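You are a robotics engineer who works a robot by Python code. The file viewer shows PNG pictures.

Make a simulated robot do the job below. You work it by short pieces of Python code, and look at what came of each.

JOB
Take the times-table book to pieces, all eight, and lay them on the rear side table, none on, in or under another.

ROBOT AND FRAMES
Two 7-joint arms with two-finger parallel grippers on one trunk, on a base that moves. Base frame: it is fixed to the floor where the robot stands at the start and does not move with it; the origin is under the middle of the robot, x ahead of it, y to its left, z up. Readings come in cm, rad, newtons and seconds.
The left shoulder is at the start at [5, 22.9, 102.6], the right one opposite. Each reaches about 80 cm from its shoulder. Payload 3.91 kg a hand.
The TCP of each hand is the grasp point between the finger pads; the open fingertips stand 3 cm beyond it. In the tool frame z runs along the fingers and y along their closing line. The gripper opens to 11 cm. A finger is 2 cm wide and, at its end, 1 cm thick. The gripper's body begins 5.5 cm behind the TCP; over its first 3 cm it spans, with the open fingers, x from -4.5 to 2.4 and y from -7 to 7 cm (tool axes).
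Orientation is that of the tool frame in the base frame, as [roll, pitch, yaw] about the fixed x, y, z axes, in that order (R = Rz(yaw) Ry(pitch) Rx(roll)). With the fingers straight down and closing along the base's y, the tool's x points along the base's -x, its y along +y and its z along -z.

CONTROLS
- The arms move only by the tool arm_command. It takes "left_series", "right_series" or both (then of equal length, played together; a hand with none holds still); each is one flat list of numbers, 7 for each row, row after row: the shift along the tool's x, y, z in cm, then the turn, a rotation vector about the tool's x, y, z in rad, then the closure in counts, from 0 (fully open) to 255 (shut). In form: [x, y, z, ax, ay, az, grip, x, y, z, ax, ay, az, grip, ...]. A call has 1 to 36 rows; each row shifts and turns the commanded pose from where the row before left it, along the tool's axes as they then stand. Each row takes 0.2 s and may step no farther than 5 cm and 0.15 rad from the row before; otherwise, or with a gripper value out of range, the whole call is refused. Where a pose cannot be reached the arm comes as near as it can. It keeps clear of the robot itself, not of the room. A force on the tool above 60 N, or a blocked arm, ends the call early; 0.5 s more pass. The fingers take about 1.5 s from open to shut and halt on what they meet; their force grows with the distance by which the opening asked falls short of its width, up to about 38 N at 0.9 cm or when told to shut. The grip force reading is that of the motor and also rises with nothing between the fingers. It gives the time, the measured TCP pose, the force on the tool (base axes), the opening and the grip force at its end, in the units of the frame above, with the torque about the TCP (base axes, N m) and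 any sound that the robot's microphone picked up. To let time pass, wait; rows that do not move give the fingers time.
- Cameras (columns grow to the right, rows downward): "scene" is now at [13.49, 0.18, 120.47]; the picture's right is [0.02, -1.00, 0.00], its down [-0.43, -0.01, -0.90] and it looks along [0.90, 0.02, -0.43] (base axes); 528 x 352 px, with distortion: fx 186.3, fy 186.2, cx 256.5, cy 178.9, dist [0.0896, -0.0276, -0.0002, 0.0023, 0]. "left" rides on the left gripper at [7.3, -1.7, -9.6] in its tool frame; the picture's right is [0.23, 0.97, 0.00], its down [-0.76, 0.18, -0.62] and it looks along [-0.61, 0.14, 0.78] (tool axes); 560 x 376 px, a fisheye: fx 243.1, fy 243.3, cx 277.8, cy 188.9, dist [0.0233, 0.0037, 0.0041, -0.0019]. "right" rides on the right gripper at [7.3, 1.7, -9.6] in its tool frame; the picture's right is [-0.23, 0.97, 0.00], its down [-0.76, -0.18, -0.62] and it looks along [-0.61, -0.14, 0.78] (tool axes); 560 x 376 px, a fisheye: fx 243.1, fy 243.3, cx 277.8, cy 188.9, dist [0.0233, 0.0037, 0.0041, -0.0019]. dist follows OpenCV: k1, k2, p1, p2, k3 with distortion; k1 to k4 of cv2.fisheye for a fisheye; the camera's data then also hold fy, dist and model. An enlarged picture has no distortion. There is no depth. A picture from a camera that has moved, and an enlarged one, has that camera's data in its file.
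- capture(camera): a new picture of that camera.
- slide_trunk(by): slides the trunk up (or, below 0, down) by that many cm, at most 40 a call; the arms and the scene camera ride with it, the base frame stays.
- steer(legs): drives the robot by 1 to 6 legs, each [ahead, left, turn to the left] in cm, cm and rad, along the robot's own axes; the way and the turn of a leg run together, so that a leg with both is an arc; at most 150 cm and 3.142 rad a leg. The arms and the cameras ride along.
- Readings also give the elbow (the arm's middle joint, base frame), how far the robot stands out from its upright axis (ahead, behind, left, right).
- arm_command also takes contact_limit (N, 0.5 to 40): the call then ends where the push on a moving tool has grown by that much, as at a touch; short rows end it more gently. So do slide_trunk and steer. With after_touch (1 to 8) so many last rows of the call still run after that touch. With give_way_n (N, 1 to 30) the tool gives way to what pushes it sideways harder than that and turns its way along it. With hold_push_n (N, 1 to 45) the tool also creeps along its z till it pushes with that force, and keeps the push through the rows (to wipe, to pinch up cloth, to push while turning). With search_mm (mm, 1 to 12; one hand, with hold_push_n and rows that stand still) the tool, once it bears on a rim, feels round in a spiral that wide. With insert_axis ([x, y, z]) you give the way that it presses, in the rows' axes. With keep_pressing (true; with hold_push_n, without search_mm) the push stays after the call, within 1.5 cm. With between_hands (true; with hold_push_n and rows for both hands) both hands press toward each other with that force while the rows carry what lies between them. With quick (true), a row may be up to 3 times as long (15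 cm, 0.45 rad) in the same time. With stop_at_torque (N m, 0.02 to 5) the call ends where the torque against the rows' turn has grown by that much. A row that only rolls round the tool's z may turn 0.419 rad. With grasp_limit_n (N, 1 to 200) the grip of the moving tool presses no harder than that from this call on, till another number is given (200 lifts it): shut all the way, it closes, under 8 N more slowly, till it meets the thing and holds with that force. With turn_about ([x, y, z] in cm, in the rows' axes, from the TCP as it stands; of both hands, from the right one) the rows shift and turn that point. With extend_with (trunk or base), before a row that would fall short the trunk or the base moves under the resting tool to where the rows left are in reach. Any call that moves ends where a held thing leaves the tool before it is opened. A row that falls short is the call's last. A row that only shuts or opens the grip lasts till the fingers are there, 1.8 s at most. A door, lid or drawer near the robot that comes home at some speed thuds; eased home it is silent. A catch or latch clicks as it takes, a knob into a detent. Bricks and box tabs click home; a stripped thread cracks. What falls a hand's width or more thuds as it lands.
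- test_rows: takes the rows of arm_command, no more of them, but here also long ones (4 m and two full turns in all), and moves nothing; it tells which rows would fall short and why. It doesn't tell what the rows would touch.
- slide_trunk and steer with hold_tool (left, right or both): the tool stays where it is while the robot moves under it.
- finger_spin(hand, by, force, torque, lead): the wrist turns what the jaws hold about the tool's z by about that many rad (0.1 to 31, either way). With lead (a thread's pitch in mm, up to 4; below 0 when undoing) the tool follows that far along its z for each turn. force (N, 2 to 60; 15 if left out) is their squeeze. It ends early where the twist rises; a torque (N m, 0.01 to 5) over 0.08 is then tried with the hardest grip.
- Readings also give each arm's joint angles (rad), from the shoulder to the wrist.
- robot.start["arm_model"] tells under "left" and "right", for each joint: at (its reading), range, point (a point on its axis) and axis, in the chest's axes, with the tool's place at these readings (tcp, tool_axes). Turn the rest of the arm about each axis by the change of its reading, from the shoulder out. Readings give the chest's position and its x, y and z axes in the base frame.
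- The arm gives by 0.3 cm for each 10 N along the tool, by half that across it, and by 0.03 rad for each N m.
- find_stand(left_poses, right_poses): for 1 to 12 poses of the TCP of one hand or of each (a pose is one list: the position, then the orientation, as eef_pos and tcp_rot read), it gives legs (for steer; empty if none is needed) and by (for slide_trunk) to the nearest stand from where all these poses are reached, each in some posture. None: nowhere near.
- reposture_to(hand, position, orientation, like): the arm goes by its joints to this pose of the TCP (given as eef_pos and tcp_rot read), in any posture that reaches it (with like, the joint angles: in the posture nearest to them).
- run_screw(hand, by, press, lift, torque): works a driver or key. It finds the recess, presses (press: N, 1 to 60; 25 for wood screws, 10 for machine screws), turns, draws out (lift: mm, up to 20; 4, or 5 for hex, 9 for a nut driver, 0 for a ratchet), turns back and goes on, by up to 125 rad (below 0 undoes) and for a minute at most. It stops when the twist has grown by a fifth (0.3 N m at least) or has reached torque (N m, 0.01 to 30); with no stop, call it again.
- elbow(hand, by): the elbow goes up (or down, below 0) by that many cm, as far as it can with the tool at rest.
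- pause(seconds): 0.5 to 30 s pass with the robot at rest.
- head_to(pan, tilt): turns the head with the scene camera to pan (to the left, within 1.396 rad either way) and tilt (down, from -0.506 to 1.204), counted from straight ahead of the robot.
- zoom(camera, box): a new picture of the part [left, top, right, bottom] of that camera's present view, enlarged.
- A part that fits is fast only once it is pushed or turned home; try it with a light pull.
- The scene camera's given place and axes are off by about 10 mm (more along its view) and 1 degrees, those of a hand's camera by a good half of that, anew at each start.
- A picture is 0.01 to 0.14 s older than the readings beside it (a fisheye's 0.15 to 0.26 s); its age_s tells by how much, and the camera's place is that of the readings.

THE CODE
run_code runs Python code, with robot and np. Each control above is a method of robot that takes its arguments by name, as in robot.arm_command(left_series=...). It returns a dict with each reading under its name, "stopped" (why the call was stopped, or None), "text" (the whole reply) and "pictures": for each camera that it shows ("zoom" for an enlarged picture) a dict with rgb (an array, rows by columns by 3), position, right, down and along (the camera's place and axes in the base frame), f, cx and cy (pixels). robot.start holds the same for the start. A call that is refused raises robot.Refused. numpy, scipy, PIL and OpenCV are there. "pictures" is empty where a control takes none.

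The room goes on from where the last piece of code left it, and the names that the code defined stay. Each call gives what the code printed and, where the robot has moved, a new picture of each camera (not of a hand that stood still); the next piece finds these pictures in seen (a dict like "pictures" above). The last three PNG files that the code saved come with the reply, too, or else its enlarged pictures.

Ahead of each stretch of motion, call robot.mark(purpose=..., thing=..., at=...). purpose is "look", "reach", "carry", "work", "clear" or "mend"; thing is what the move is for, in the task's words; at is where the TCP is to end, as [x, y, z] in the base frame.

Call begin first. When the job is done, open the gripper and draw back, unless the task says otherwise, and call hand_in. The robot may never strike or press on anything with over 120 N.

Request:
begin()

```text
The code runs in /workdir/runs/start0.
time: 0.0
left_eef_pos: [33.21, 11.7, 101.77]
left_tcp_rot: [-3.142, 0.0, 3.14]
left_wrist_force: [0.7, -0.3, 0.6]
left_wrist_torque: [-0.07, -0.01, 0.01]
left_grip_width: 11.0
left_gripper_force: 0.1
left_joint angles: [2.505, 0.618, -1.981, 2.04, 2.313, -1.443, 1.211]
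left_elbow: [21.65, 39.67, 123.25]
right_eef_pos: [39.22, -14.0, 105.52]
right_tcp_rot: [-3.141, 0.0, 3.141]
right_wrist_force: [0.1, 0.1, -0.4]
right_wrist_torque: [-0.02, 0.01, 0.04]
right_grip_width: 10.99
right_gripper_force: 0.1
right_joint angles: [1.876, 0.613, -1.227, 1.772, -1.189, 2.011, -1.852]
right_elbow: [30.09, -39.08, 111.35]
trunk travel left (down, up): [-24.6, 25.7]
robot x, y, heading: [-0.14, -0.21, -0.0]
stands out: [43.7, 29.5, 46.1, 46.0]
chest position: [-0.06, 0.14, 102.54]
chest axes: [[1.0, 0.0, 0.0], [0.0, 1.0, 0.0], [0.0, 0.0, 1.0]]
head pan, tilt: [0.017, 0.443]
at 0 s; pictures: scene, right, left
```

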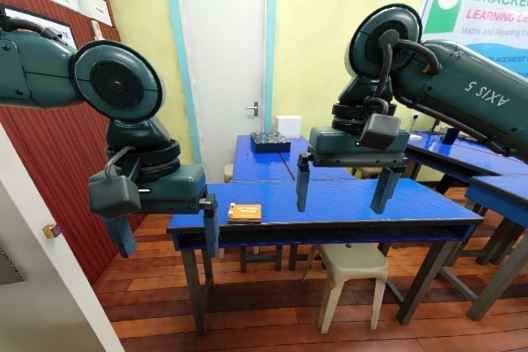

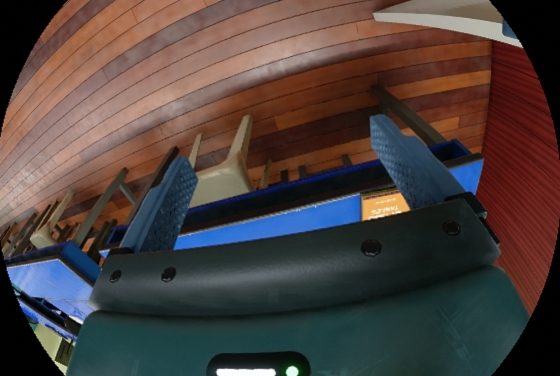

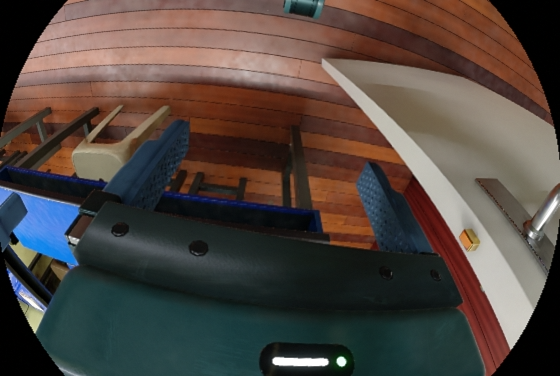

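```python
print(robot.start.keys())
print(robot.start['text'])
print(robot.start['arm_model'])
r=robot.zoom(camera='scene',box=[215,190,275,230])
r=robot.zoom(camera='scene',box=[200,100,350,200])
r=robot.zoom(camera='scene',box=[130,100,528,352])
print({k:v for k,v in r['pictures']['zoom'].items() if k!='rgb'})
print({k:v for k,v in robot.start['pictures']['scene'].items() if k!='rgb'})
```

```text
dict_keys(['stopped', 'text', 'time', 'left_eef_pos', 'left_tcp_rot', 'left_wrist_force', 'left_wrist_torque', 'left_grip_width', 'left_gripper_force', 'left_joint angles', 'left_elbow', 'right_eef_pos', 'right_tcp_rot', 'right_wrist_force', 'right_wrist_torque', 'right_grip_width', 'right_gripper_force', 'right_joint angles', 'right_elbow', 'trunk travel left (down, up)', 'robot x, y, heading', 'stands out', 'chest position', 'chest axes', 'head pan, tilt', 'pictures', 'arm_model'])
time: 0.0
left_eef_pos: [33.21, 11.7, 101.77]
left_tcp_rot: [-3.142, 0.0, 3.14]
left_wrist_force: [0.7, -0.3, 0.6]
left_wrist_torque: [-0.07, -0.01, 0.01]
left_grip_width: 11.0
left_gripper_force: 0.1
left_joint angles: [2.505, 0.618, -1.981, 2.04, 2.313, -1.443, 1.211]
left_elbow: [21.65, 39.67, 123.25]
right_eef_pos: [39.22, -14.0, 105.52]
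right_tcp_rot: [-3.141, 0.0, 3.141]
right_wrist_force: [0.1, 0.1, -0.4]
right_wrist_torque: [-0.02, 0.01, 0.04]
right_grip_width: 10.99
right_gripper_force: 0.1
right_joint angles: [1.876, 0.613, -1.227, 1.772, -1.189, 2.011, -1.852]
right_elbow: [30.09, -39.08, 111.35]
trunk travel left (down, up): [-24.6, 25.7]
robot x, y, heading: [-0.14, -0.21, -0.0]
stands out: [43.7, 29.5, 46.1, 46.0]
chest position: [-0.06, 0.14, 102.54]
chest axes: [[1.0, 0.0, 0.0], [0.0, 1.0, 0.0], [0.0, 0.0, 1.0]]
head pan, tilt: [0.017, 0.443]
{'left': {'at': [2.5049, 0.61837, -1.98077, 2.04029, 2.31308, -1.44391, 1.21196], 'range': [[-1.15192, 2.96706], [-0.40143, 2.56563], [-2.56563, 2.56563], [0.03491, 2.51327], [-2.86234, 2.86234], [-2.00713, 2.00713], [-3.00197, 3.00197]], 'point': [[5.0, 16.46, 0.0], [5.0, 22.9, 0.0], [9.51, 28.29, 6.09], [21.29, 39.38, 20.69], [26.08, 30.82, 20.82], [33.19, 11.87, 18.24], [33.19, 11.87, 12.74]], 'axis': [[0.0, -1.0, 0.0], [-0.8041, 0.0, 0.5946], [-0.4845, -0.5797, -0.6552], [0.6001, 0.3248, -0.7311], [-0.3486, 0.9287, 0.1265], [-0.9362, -0.3514, 0.0], [0.0, 0.0001, 1.0]], 'slides': [False, False, False, False, False, False, False], 'tcp': [33.19, 11.87, -0.76], 'tool_axes': [[-1.0, -0.0002, 0.0], [-0.0002, 1.0, -0.0001], [0.0, -0.0001, -1.0]]}, 'right': {'at': [1.87553, 0.61244, -1.22714, 1.77203, -1.18874, 2.00992, -1.85145], 'range': [[-1.15192, 2.96706], [-0.40143, 2.56563], [-2.56563, 2.56563], [0.03491, 2.51327], [-2.86234, 2.86234], [-2.00713, 2.00713], [-3.00197, 3.00197]], 'point': [[5.0, -16.46, 0.0], [5.0, -22.9, 0.0], [12.26, -28.25, 2.28], [30.03, -39.18, 8.58], [34.13, -31.65, 13.33], [39.25, -13.91, 22.0], [39.25, -13.91, 16.5]], 'axis': [[0.0, -1.0, 0.0], [0.3001, 0.0, -0.9539], [0.7805, -0.5749, 0.2455], [-0.4673, -0.2756, 0.84], [0.2509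, 0.8698, 0.425], [-0.9609, 0.277, 0.0002], [-0.0003, -0.0002, -1.0]], 'slides': [False, False, False, False, False, False, False], 'tcp': [39.24, -13.91, 3.0], 'tool_axes': [[-1.0, 0.0001, 0.0003], [0.0001, 1.0, -0.0002], [-0.0003, -0.0002, -1.0]]}}
{'position': array([ 13.49,   0.18, 120.47]), 'right': array([ 0.0175, -0.9998,  0.    ]), 'down': array([-0.4288, -0.0075, -0.9034]), 'along': array([ 0.9032,  0.0158, -0.4289]), 'f': 258.1, 'cx': 169.7, 'cy': 115.4, 'age_s': 0.046}
{'position': array([ 13.49,   0.18, 120.47]), 'right': array([ 0.0175, -0.9998,  0.    ]), 'down': array([-0.4288, -0.0075, -0.9034]), 'along': array([ 0.9032,  0.0158, -0.4289]), 'f': 186.3, 'cx': 256.5, 'cy': 178.9, 'fy': 186.2, 'dist': array([ 0.0896, -0.0276, -0.0002,  0.0023,  0.    ]), 'model': 'radial', 'age_s': 0.046}
at 0 s; pictures: 002_zoom.png, 003_zoom.png, 004_zoom.png
```

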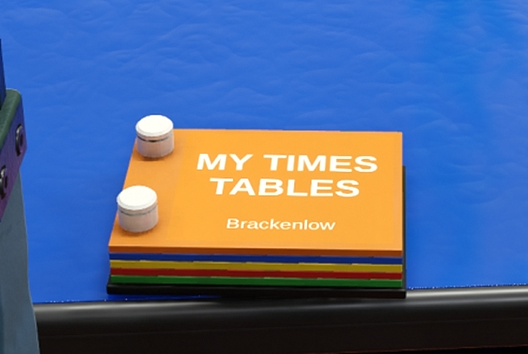

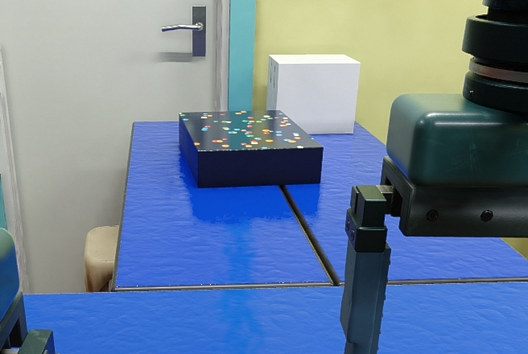

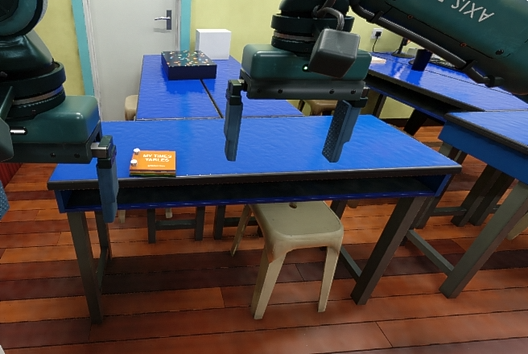

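```python
from PIL import Image
import cv2
def save(p,name,scale=1):
    im=Image.fromarray(np.asarray(p['rgb']).astype(np.uint8))
    if scale!=1: im=im.resize((int(im.width*scale),int(im.height*scale)),Image.LANCZOS)
    im.save(name)
Z0=robot.zoom(camera='scene',box=[222,198,268,228])['pictures']['zoom']
save(Z0,'a.png',2)
S0=robot.start['pictures']['scene']
robot.mark(purpose='look',thing='rear side table',at=robot.start['right_eef_pos'])
r=robot.head_to(pan=-1.2,tilt=0.45)
S1=robot.capture(camera='scene')['pictures']['scene']
save(S1,'b.png',2)
print(r['text'])
```

```text
time: 1.8
left_eef_pos: [33.21, 11.7, 101.77]
left_tcp_rot: [-3.142, 0.0, 3.14]
left_wrist_force: [1.7, -0.7, 0.2]
left_wrist_torque: [-0.03, -0.02, -0.01]
left_grip_width: 11.0
left_gripper_force: 0.1
left_joint angles: [2.505, 0.618, -1.981, 2.04, 2.313, -1.443, 1.211]
left_elbow: [21.65, 39.67, 123.25]
right_eef_pos: [39.22, -14.0, 105.52]
right_tcp_rot: [-3.141, 0.0, 3.141]
right_wrist_force: [0.7, -0.2, -0.4]
right_wrist_torque: [-0.01, -0.01, 0.01]
right_grip_width: 10.99
right_gripper_force: 0.1
right_joint angles: [1.876, 0.613, -1.227, 1.772, -1.189, 2.011, -1.852]
right_elbow: [30.09, -39.08, 111.35]
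trunk travel left (down, up): [-24.6, 25.7]
robot x, y, heading: [-0.14, -0.21, -0.0]
stands out: [43.7, 29.5, 46.1, 46.0]
chest position: [-0.06, 0.14, 102.54]
chest axes: [[1.0, 0.0, 0.0], [0.0, 1.0, 0.0], [0.0, 0.0, 1.0]]
head pan, tilt: [-1.201, 0.45]
at 2 s; pictures: scene, a.png, b.png
```

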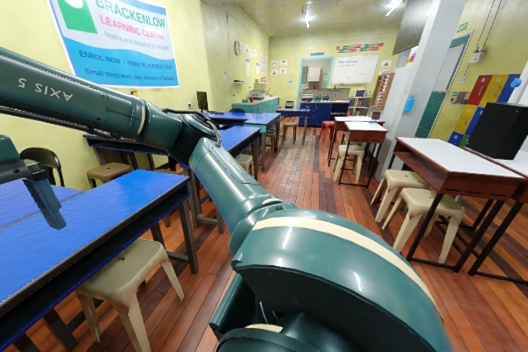

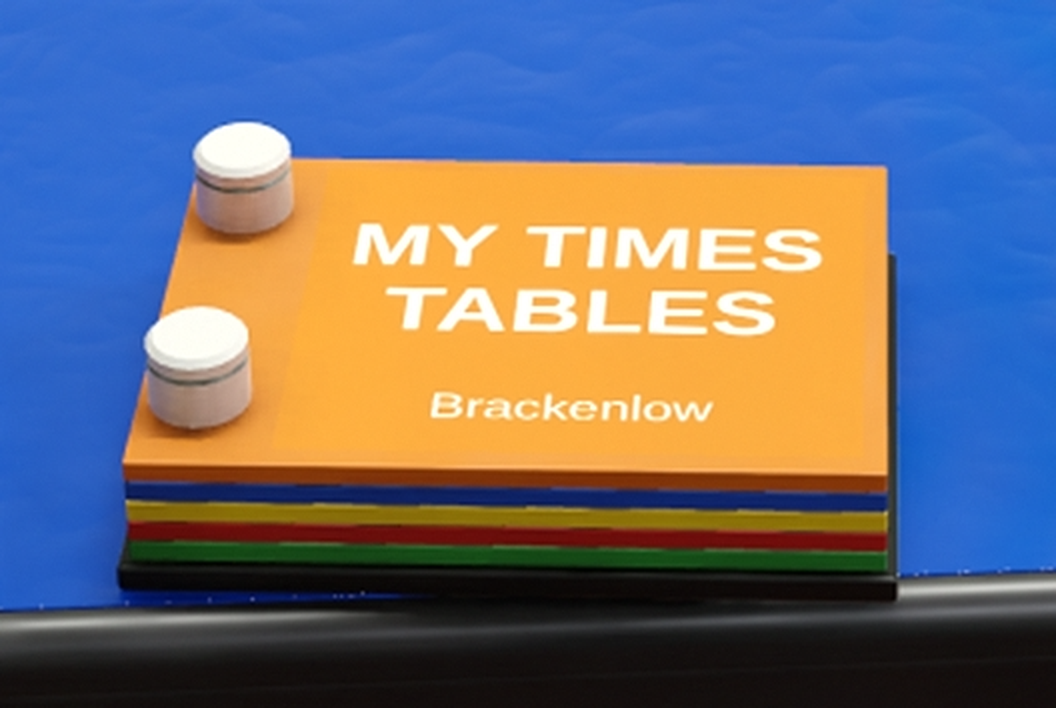

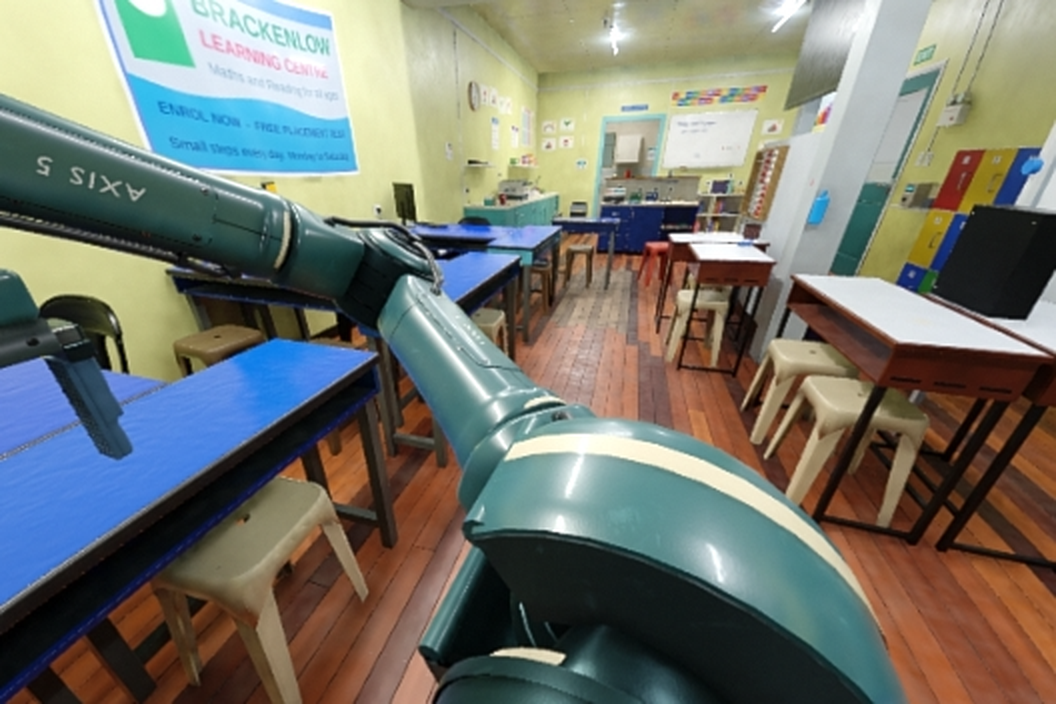

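```python
z=robot.zoom(camera='scene',box=[170,70,400,220])['pictures']['zoom']; save(z,'a.png',2)
z=robot.zoom(camera='scene',box=[0,100,240,260])['pictures']['zoom']; save(z,'c.png',2)
r=robot.head_to(pan=1.2,tilt=0.5)
S2=robot.capture(camera='scene')['pictures']['scene']
save(S2,'b.png',2)
```

```text
at 4 s; pictures: scene, a.png, c.png, b.png
```

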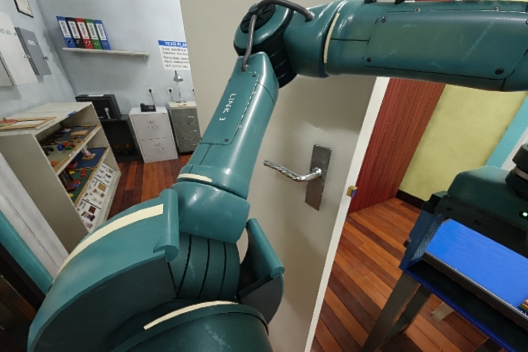

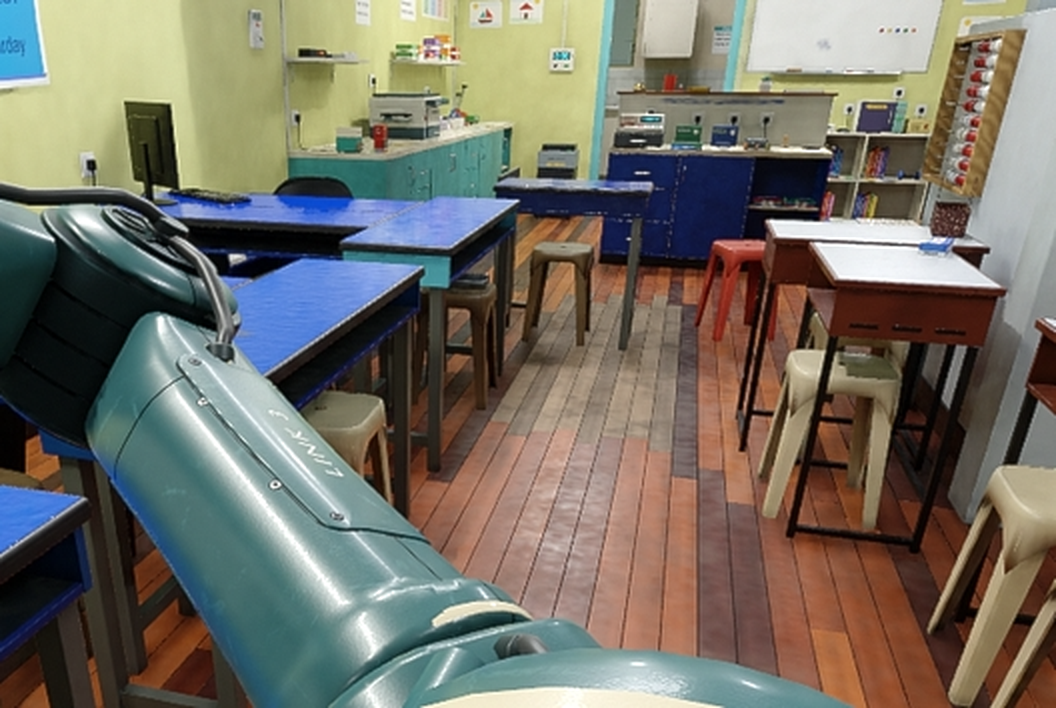

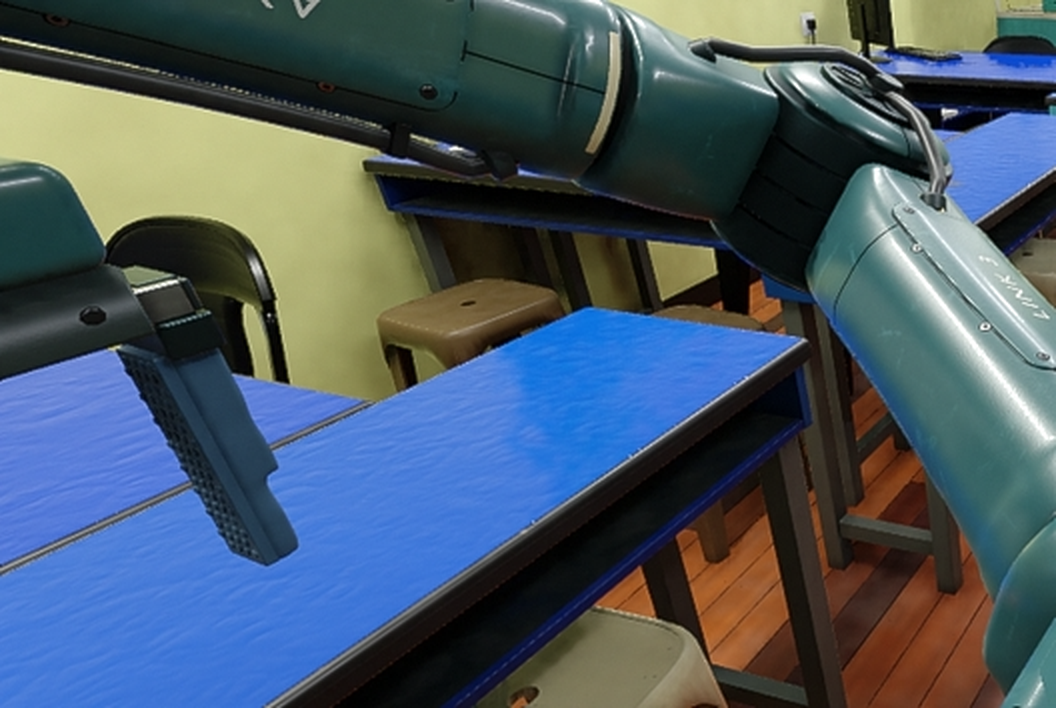

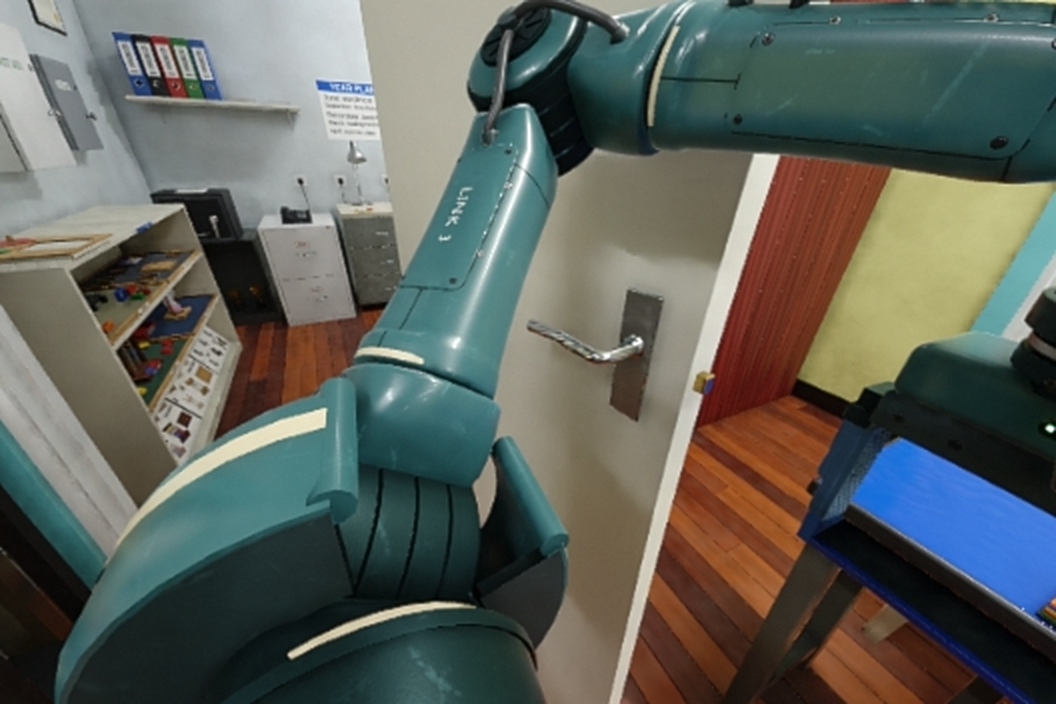

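```python
from scipy.spatial.transform import Rotation as Rot
np.set_printoptions(precision=2,suppress=True)
def ray(p,u,v):
    K=np.array([[p['f'],0,p['cx']],[0,p.get('fy',p['f']),p['cy']],[0,0,1.]])
    pt=np.array([[[u,v]]],float)
    if 'dist' in p and p.get('model')=='radial':
        n=cv2.undistortPointsIter(pt,K,np.array(p['dist'],float),None,None,(3,100,1e-9))[0,0]
    elif 'dist' in p:
        n=cv2.fisheye.undistortPoints(pt,K,np.array(p['dist'],float)[:4])[0,0]
    else: n=np.array([(u-p['cx'])/p['f'],(v-p['cy'])/p['f']])
    d=n[0]*np.array(p['right'])+n[1]*np.array(p['down'])+np.array(p['along'])
    return np.array(p['position'],float),d/np.linalg.norm(d)
def proj(p,X):
    X=np.atleast_2d(np.array(X,float))-p['position']
    c=np.stack([X@p['right'],X@p['down'],X@p['along']],1)
    K=np.array([[p['f'],0,p['cx']],[0,p.get('fy',p['f']),p['cy']],[0,0,1.]])
    if 'dist' in p and p.get('model')=='radial':
        return cv2.projectPoints(c,np.zeros(3),np.zeros(3),K,np.array(p['dist'],float))[0][:,0]
    elif 'dist' in p:
        return cv2.fisheye.projectPoints(c[:,None],np.zeros(3),np.zeros(3),K,np.array(p['dist'],float)[:4])[0][:,0]
    return c[:,:2]/c[:,2:]*p['f']+[p['cx'],p['cy']]
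def onz(p,u,v,z):
    o,d=ray(p,u,v); return o+d*(z-o[2])/d[2]
def tri(*obs):
    A=np.zeros((3,3));b=np.zeros(3);R=[]
    for p,u,v in obs:
        o,d=ray(p,u,v);M=np.eye(3)-np.outer(d,d);A+=M;b+=M@o;R.append((o,M))
    X=np.linalg.solve(A,b); return X,[round(float(np.linalg.norm(M@(X-o))),2) for o,M in R]
L0=robot.start['pictures']['left'];R0=robot.start['pictures']['right']
print(L0.keys(),L0['model'])
print('latch',tri((S0,52,231),(S2,352,190),(L0,470,239)))
print('door bottom',tri((L0,323,61),(R0,375,14)),onz(L0,323,61,1))
print('table legs',onz(S0,201,335,0),onz(S0,403,323,0))
print('stool legs',onz(S0,323,333,0),onz(S0,374,329,0))
print('handle tip', ray(S2,264,162))
ZR0=robot.zoom(camera='right',box=[345,175,425,235])['pictures']['zoom']; save(ZR0,'a.png',2)
ZL0=robot.zoom(camera='left',box=[270,180,360,250])['pictures']['zoom']; save(ZL0,'b.png',2)
save(L0,'c.png',2)
```

```text
dict_keys(['position', 'right', 'down', 'along', 'f', 'cx', 'cy', 'fy', 'dist', 'model', 'age_s', 'rgb']) fisheye
latch (array([38.25, 34.45, 98.53]), [0.44, 0.18, 0.26])
door bottom (array([35.71, 32.64, -0.07]), [1.71, 1.71]) [37.15 33.2   1.  ]
table legs [71.6  31.09  0.  ] [ 80.72 -80.27   0.  ]
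stool legs [ 73.93 -34.46   0.  ] [ 77.02 -62.68   0.  ]
handle tip (array([  6.71,   9.72, 119.89]), array([ 0.37,  0.84, -0.4 ]))
at 4 s; pictures: a.png, b.png, c.png
```

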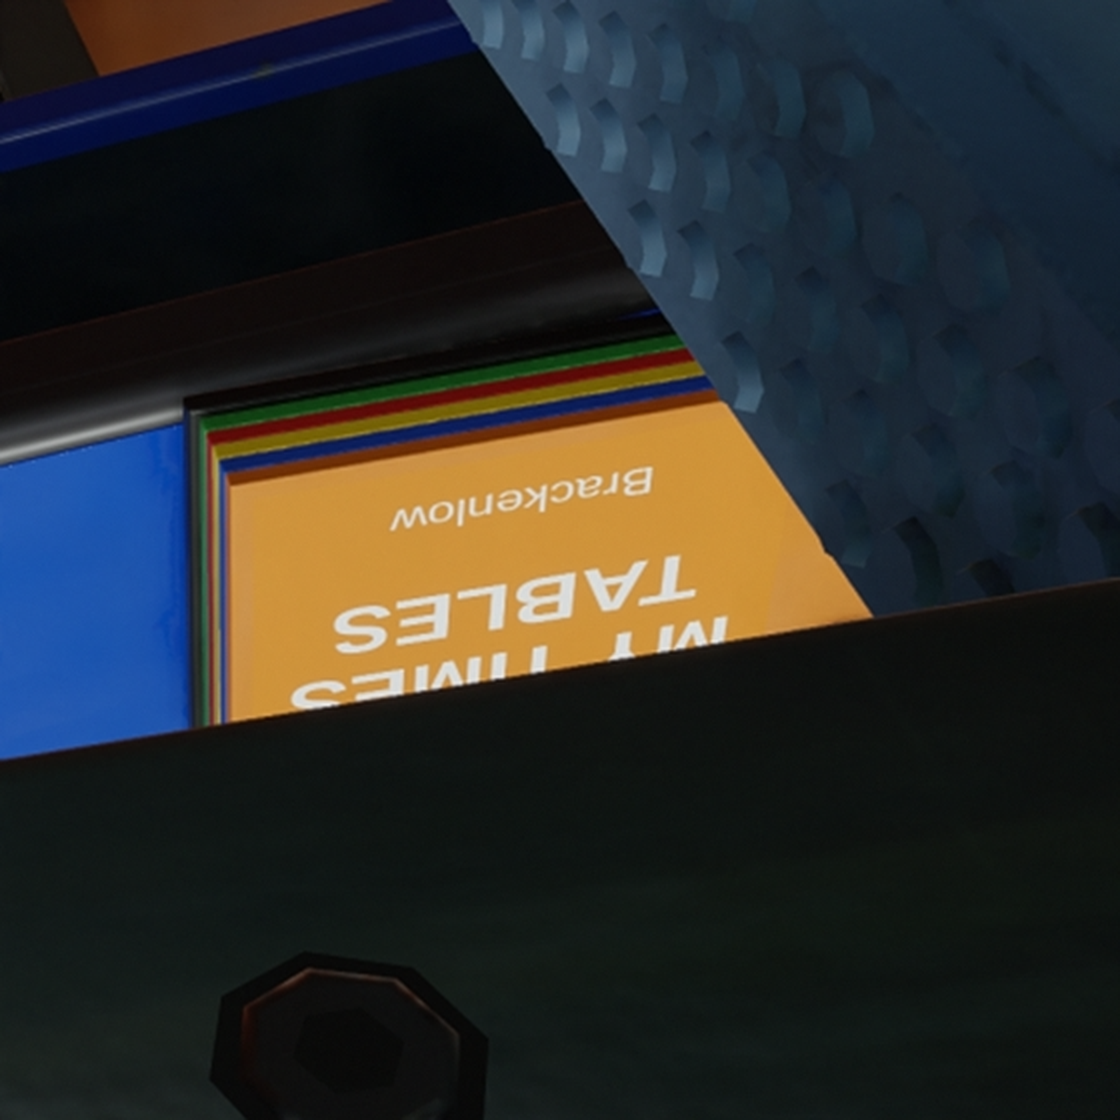

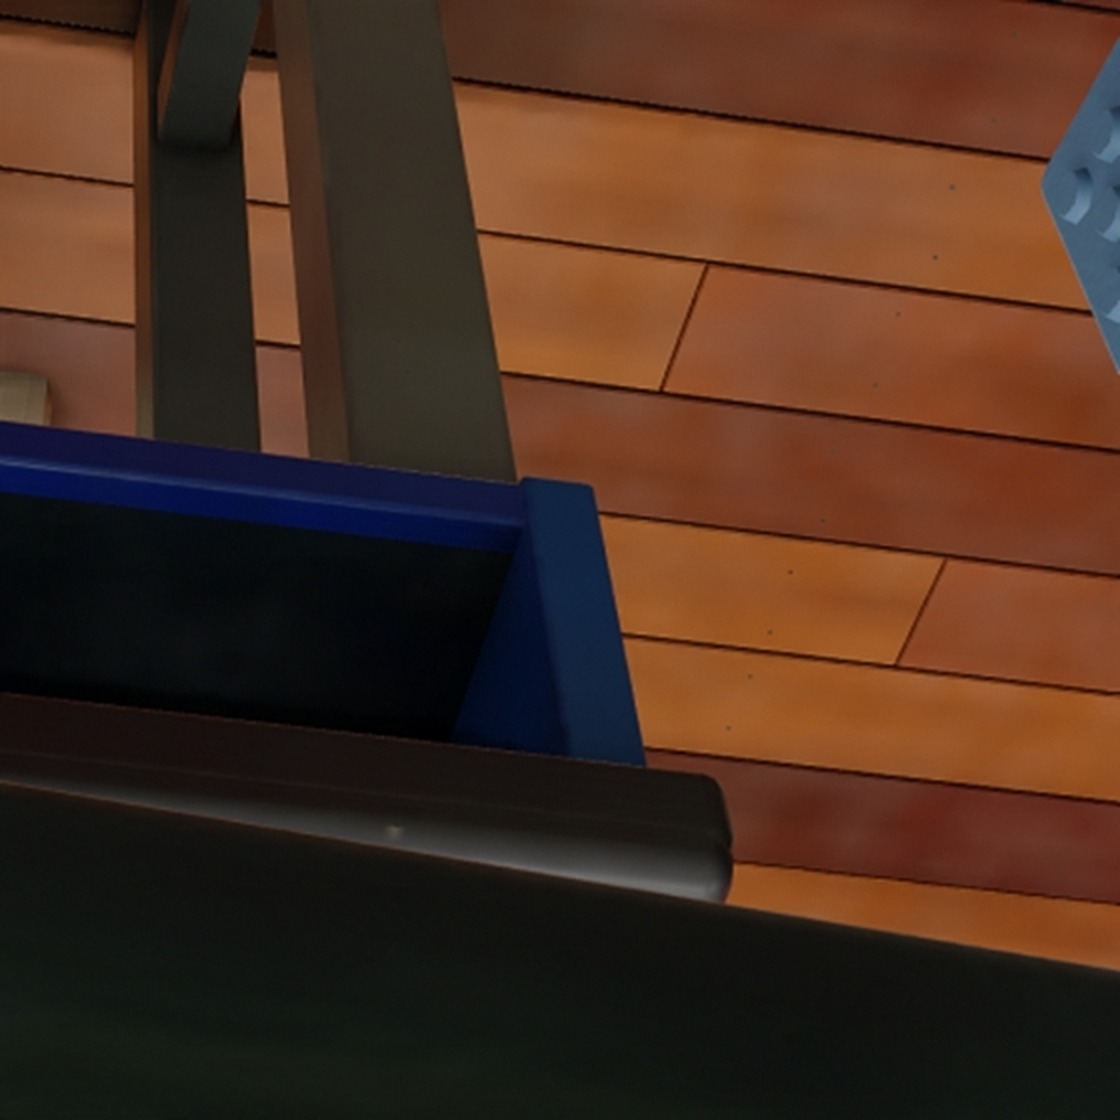

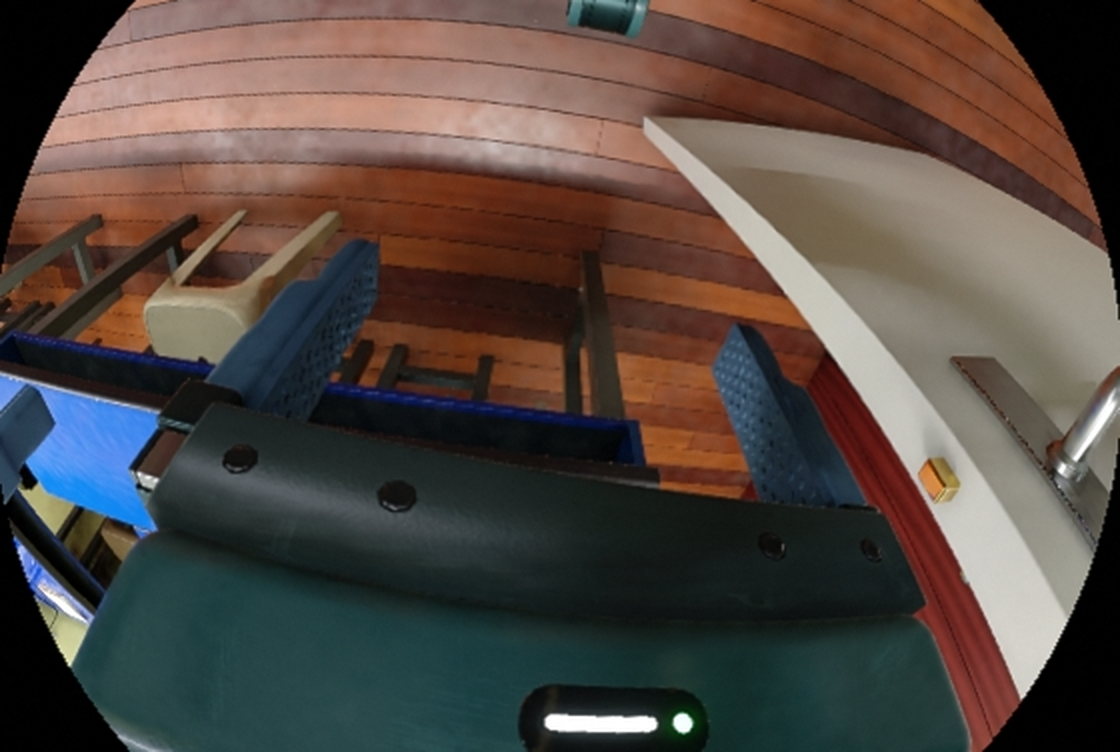

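```python
print('cover FR top',tri((Z0,887/2,474/2),(ZR0,231/2,487/2)))
print('back FR bot',tri((Z0,897/2,599/2),(ZR0,184/2,398/2)))
print('B',tri((Z0,432/2,417/2),(ZR0,652/2,467/2)))
print('w',tri((Z0,713/2,403/2),(ZR0,390/2,531/2)))
print('table corner',tri((S0,166,231),(ZL0,730/2,840/2)))
for z in (72,74,75,76):
    print(z,[onz(S0,u,v,z) for u,v in [(167,228),(483,219),(407,178),(236,182)]])
    print('  cover',[onz(Z0,u/2,v/2,z+3.2) for u,v in [(123,463),(887,474),(887,167),(200,157)]])
for u,v in [(323,59),(400,65),(470,80),(560,125)]: print(onz(L0,u,v,1))
print('wheel',onz(L0,305,18,5))
```

```text
cover FR top (array([70.68, -0.86, 76.14]), [0.8, 0.8])
back FR bot (array([70.27, -1.09, 73.89]), [0.83, 0.83])
B (array([71.79,  6.83, 76.35]), [0.78, 0.78])
w (array([72.55,  2.12, 76.14]), [0.78, 0.78])
table corner (array([57.69, 27.85, 82.3 ]), [0.22, 0.22])
72 [array([70.89, 35.67, 72.  ]), array([ 79.98, -88.28,  72.  ]), array([118.3 , -85.88,  72.  ]), array([111.11,  13.9 ,  72.  ])]
  cover [array([73.06, 12.67, 75.2 ]), array([72.99, -0.41, 75.2 ]), array([82.44, -0.44, 75.2 ]), array([82.56, 12.7 , 75.2 ])]
74 [array([68.52, 34.2 , 74.  ]), array([ 77.24, -84.63,  74.  ]), array([113.97, -82.33,  74.  ]), array([107.09,  13.33,  74.  ])]
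  cover [array([70.43, 12.12, 77.2 ]), array([70.36, -0.38, 77.2 ]), array([79.4 , -0.41, 77.2 ]), array([79.51, 12.15, 77.2 ])]
75 [array([67.34, 33.47, 75.  ]), array([ 75.87, -82.81,  75.  ]), array([111.81, -80.55,  75.  ]), array([105.07,  13.05,  75.  ])]
  cover [array([69.12, 11.85, 78.2 ]), array([69.04, -0.37, 78.2 ]), array([77.87, -0.4 , 78.2 ]), array([77.98, 11.87, 78.2 ])]
76 [array([66.15, 32.74, 76.  ]), array([ 74.5 , -80.98,  76.  ]), array([109.65, -78.78,  76.  ]), array([103.06,  12.77,  76.  ])]
  cover [array([67.8 , 11.57, 79.2 ]), array([67.73, -0.36, 79.2 ]), array([76.35, -0.38, 79.2 ]), array([76.46, 11.6 , 79.2 ])]
[36.28 32.93  1.  ]
[26.7  68.88  1.  ]
[ 16.5  112.65   1.  ]
[  0.47 228.17   1.  ]
wheel [21.05 20.21  5.  ]
at 4 s; pictures: none, as the robot has not moved
```

```python
robot.mark(purpose='reach',thing='times-table book',at=[68,-10,101.8])
robot.head_to(pan=0.55,tilt=0.8)
r=robot.steer(legs=[[5,-22,0],[31,-3,0.07]])
print(r['text'],r['stopped'])
S3=robot.capture(camera='scene')['pictures']['scene']; save(S3,'a.png',2)
```

```text
time: 10.2
left_eef_pos: [67.84, -10.63, 101.81]
left_tcp_rot: [3.14, 0.002, -3.084]
left_wrist_force: [-0.2, 0.4, -0.5]
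left_wrist_torque: [-0.04, 0.02, -0.02]
left_grip_width: 11.0
left_gripper_force: 0.0
left_joint angles: [2.505, 0.618, -1.981, 2.04, 2.313, -1.443, 1.211]
left_elbow: [54.26, 16.03, 123.05]
right_eef_pos: [75.36, -35.98, 105.58]
right_tcp_rot: [3.141, -0.001, -3.084]
right_wrist_force: [-0.4, -0.2, -0.1]
right_wrist_torque: [0.02, 0.02, 0.0]
right_grip_width: 10.99
right_gripper_force: 0.1
right_joint angles: [1.876, 0.613, -1.227, 1.772, -1.189, 2.011, -1.852]
right_elbow: [67.62, -61.78, 110.94]
trunk travel left (down, up): [-24.6, 25.7]
robot x, y, heading: [35.26, -24.3, 0.055]
stands out: [43.7, 29.5, 46.1, 46.0]
chest position: [35.3, -24.35, 102.56]
chest axes: [[0.9984, 0.0558, 0.0003], [-0.0558, 0.9984, -0.0001], [-0.0003, 0.0001, 1.0]]
head pan, tilt: [0.55, 0.798] None
at 10 s; pictures: scene, right, left, a.png
```

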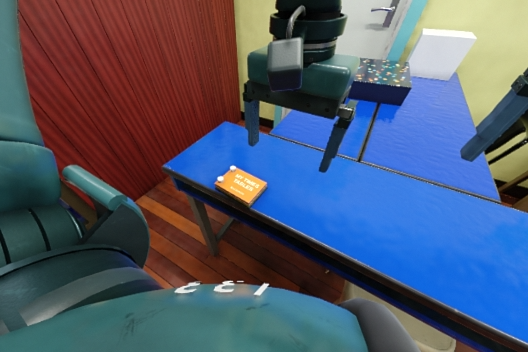

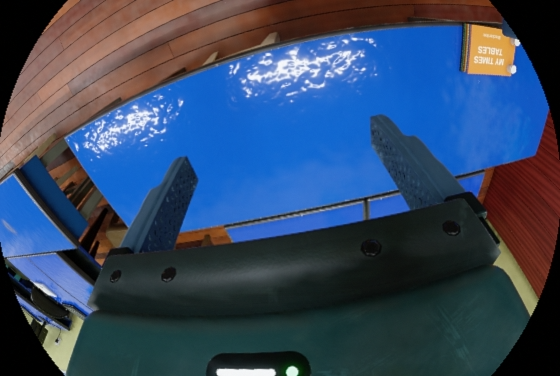

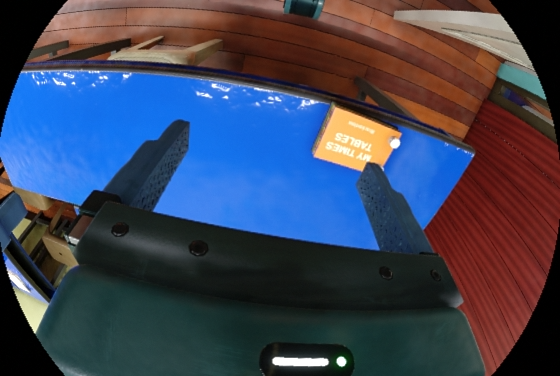

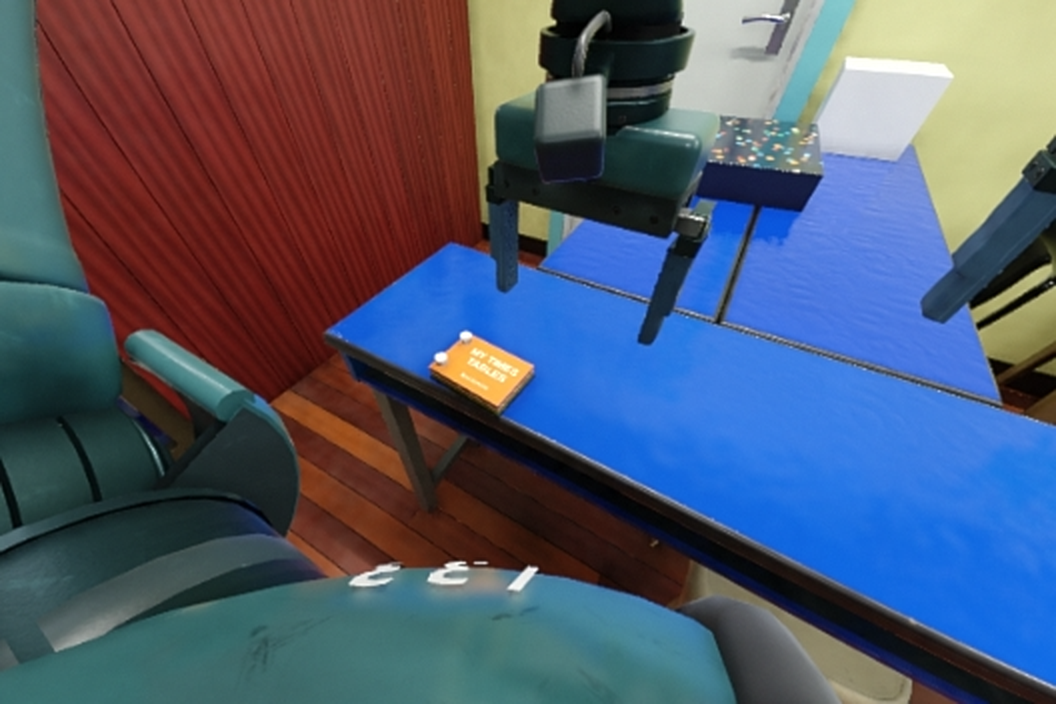

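```python
last=r
Z1=robot.zoom(camera='scene',box=[208,161,276,209])['pictures']['zoom']; save(Z1,'a.png',2)
ZL1=robot.zoom(camera='left',box=[305,92,410,178])['pictures']['zoom']; save(ZL1,'b.png',2)
ZR1=robot.zoom(camera='right',box=[452,15,528,85])['pictures']['zoom']; save(ZR1,'c.png',2)
L1=seen['left'];R1=seen['right']
```

```text
at 10 s; pictures: a.png, b.png, c.png
```

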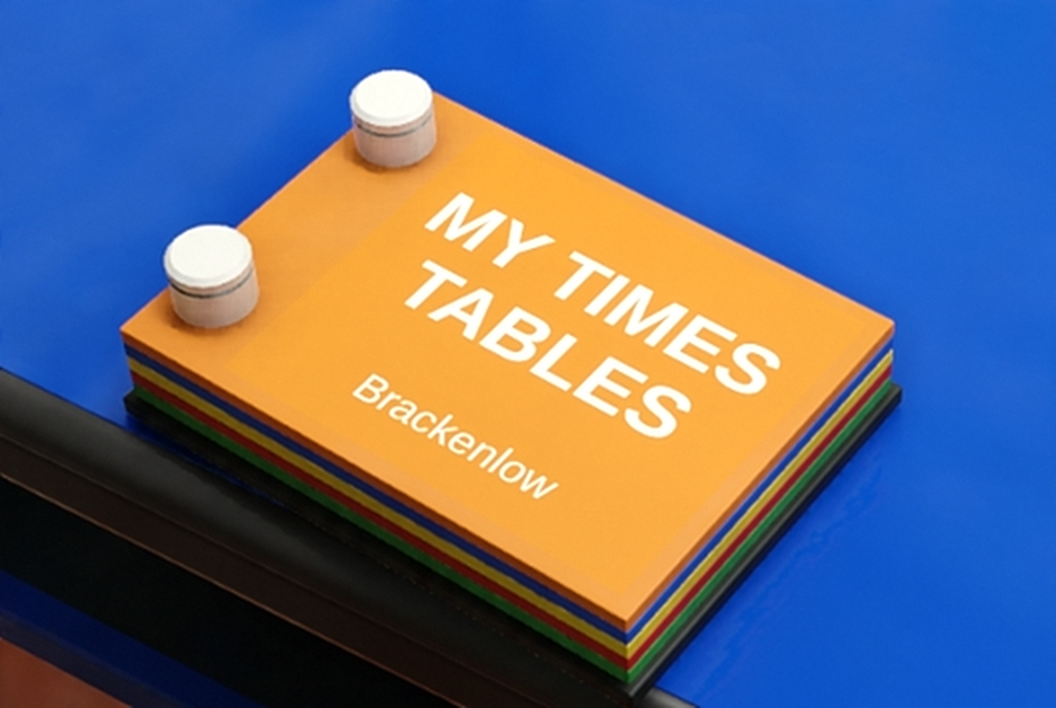

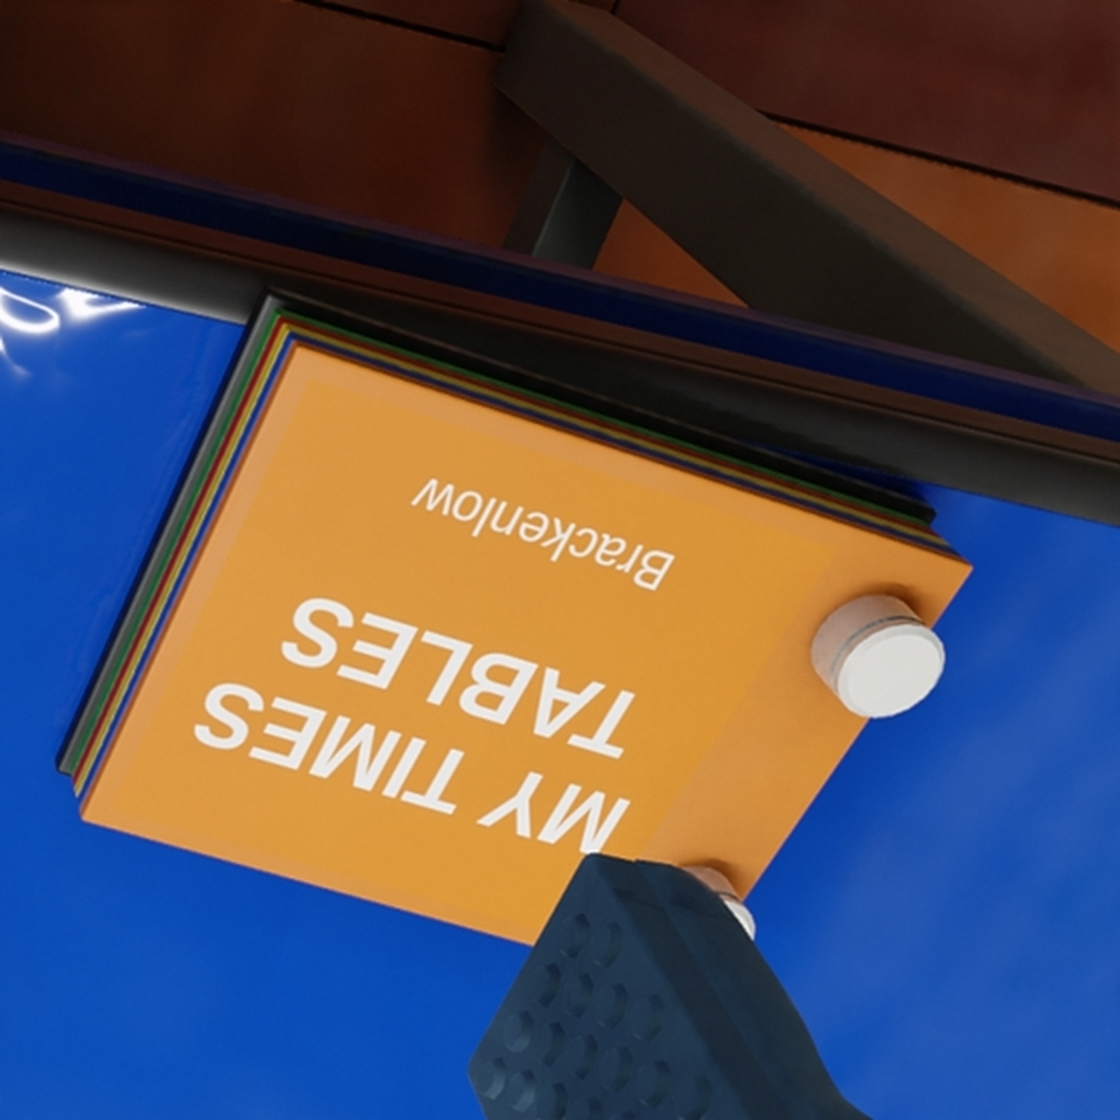

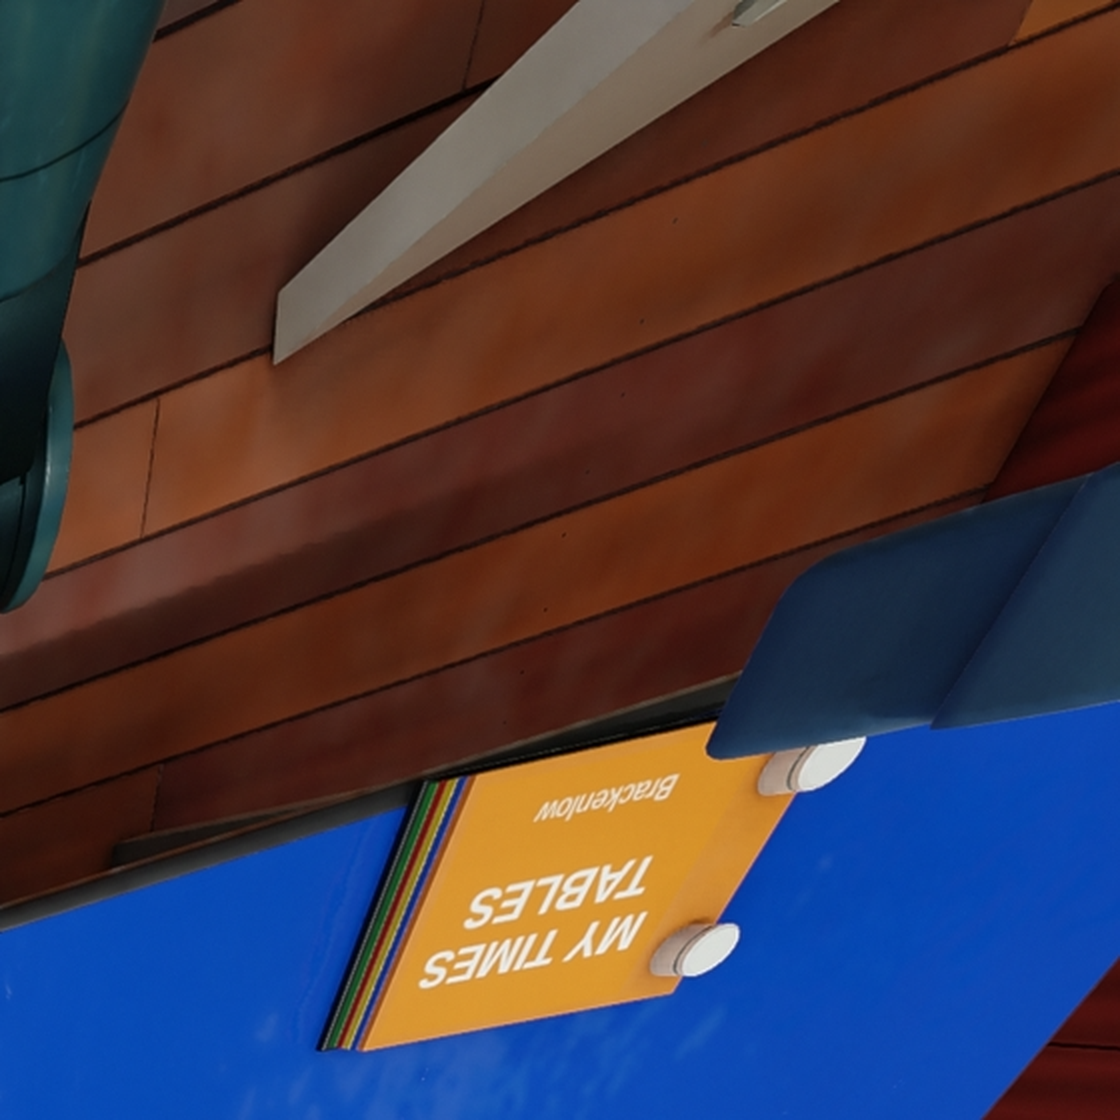

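```python
z=robot.zoom(camera='scene',box=[211,162,243,186])['pictures']['zoom']; save(z,'a.png',2)
z=robot.zoom(camera='left',box=[380,128,410,158])['pictures']['zoom']; save(z,'b.png',1.5)
z=robot.zoom(camera='right',box=[495,32,535,80])['pictures']['zoom']; save(z,'c.png',1.5)
```

```text
at 10 s; pictures: a.png, b.png, c.png
```

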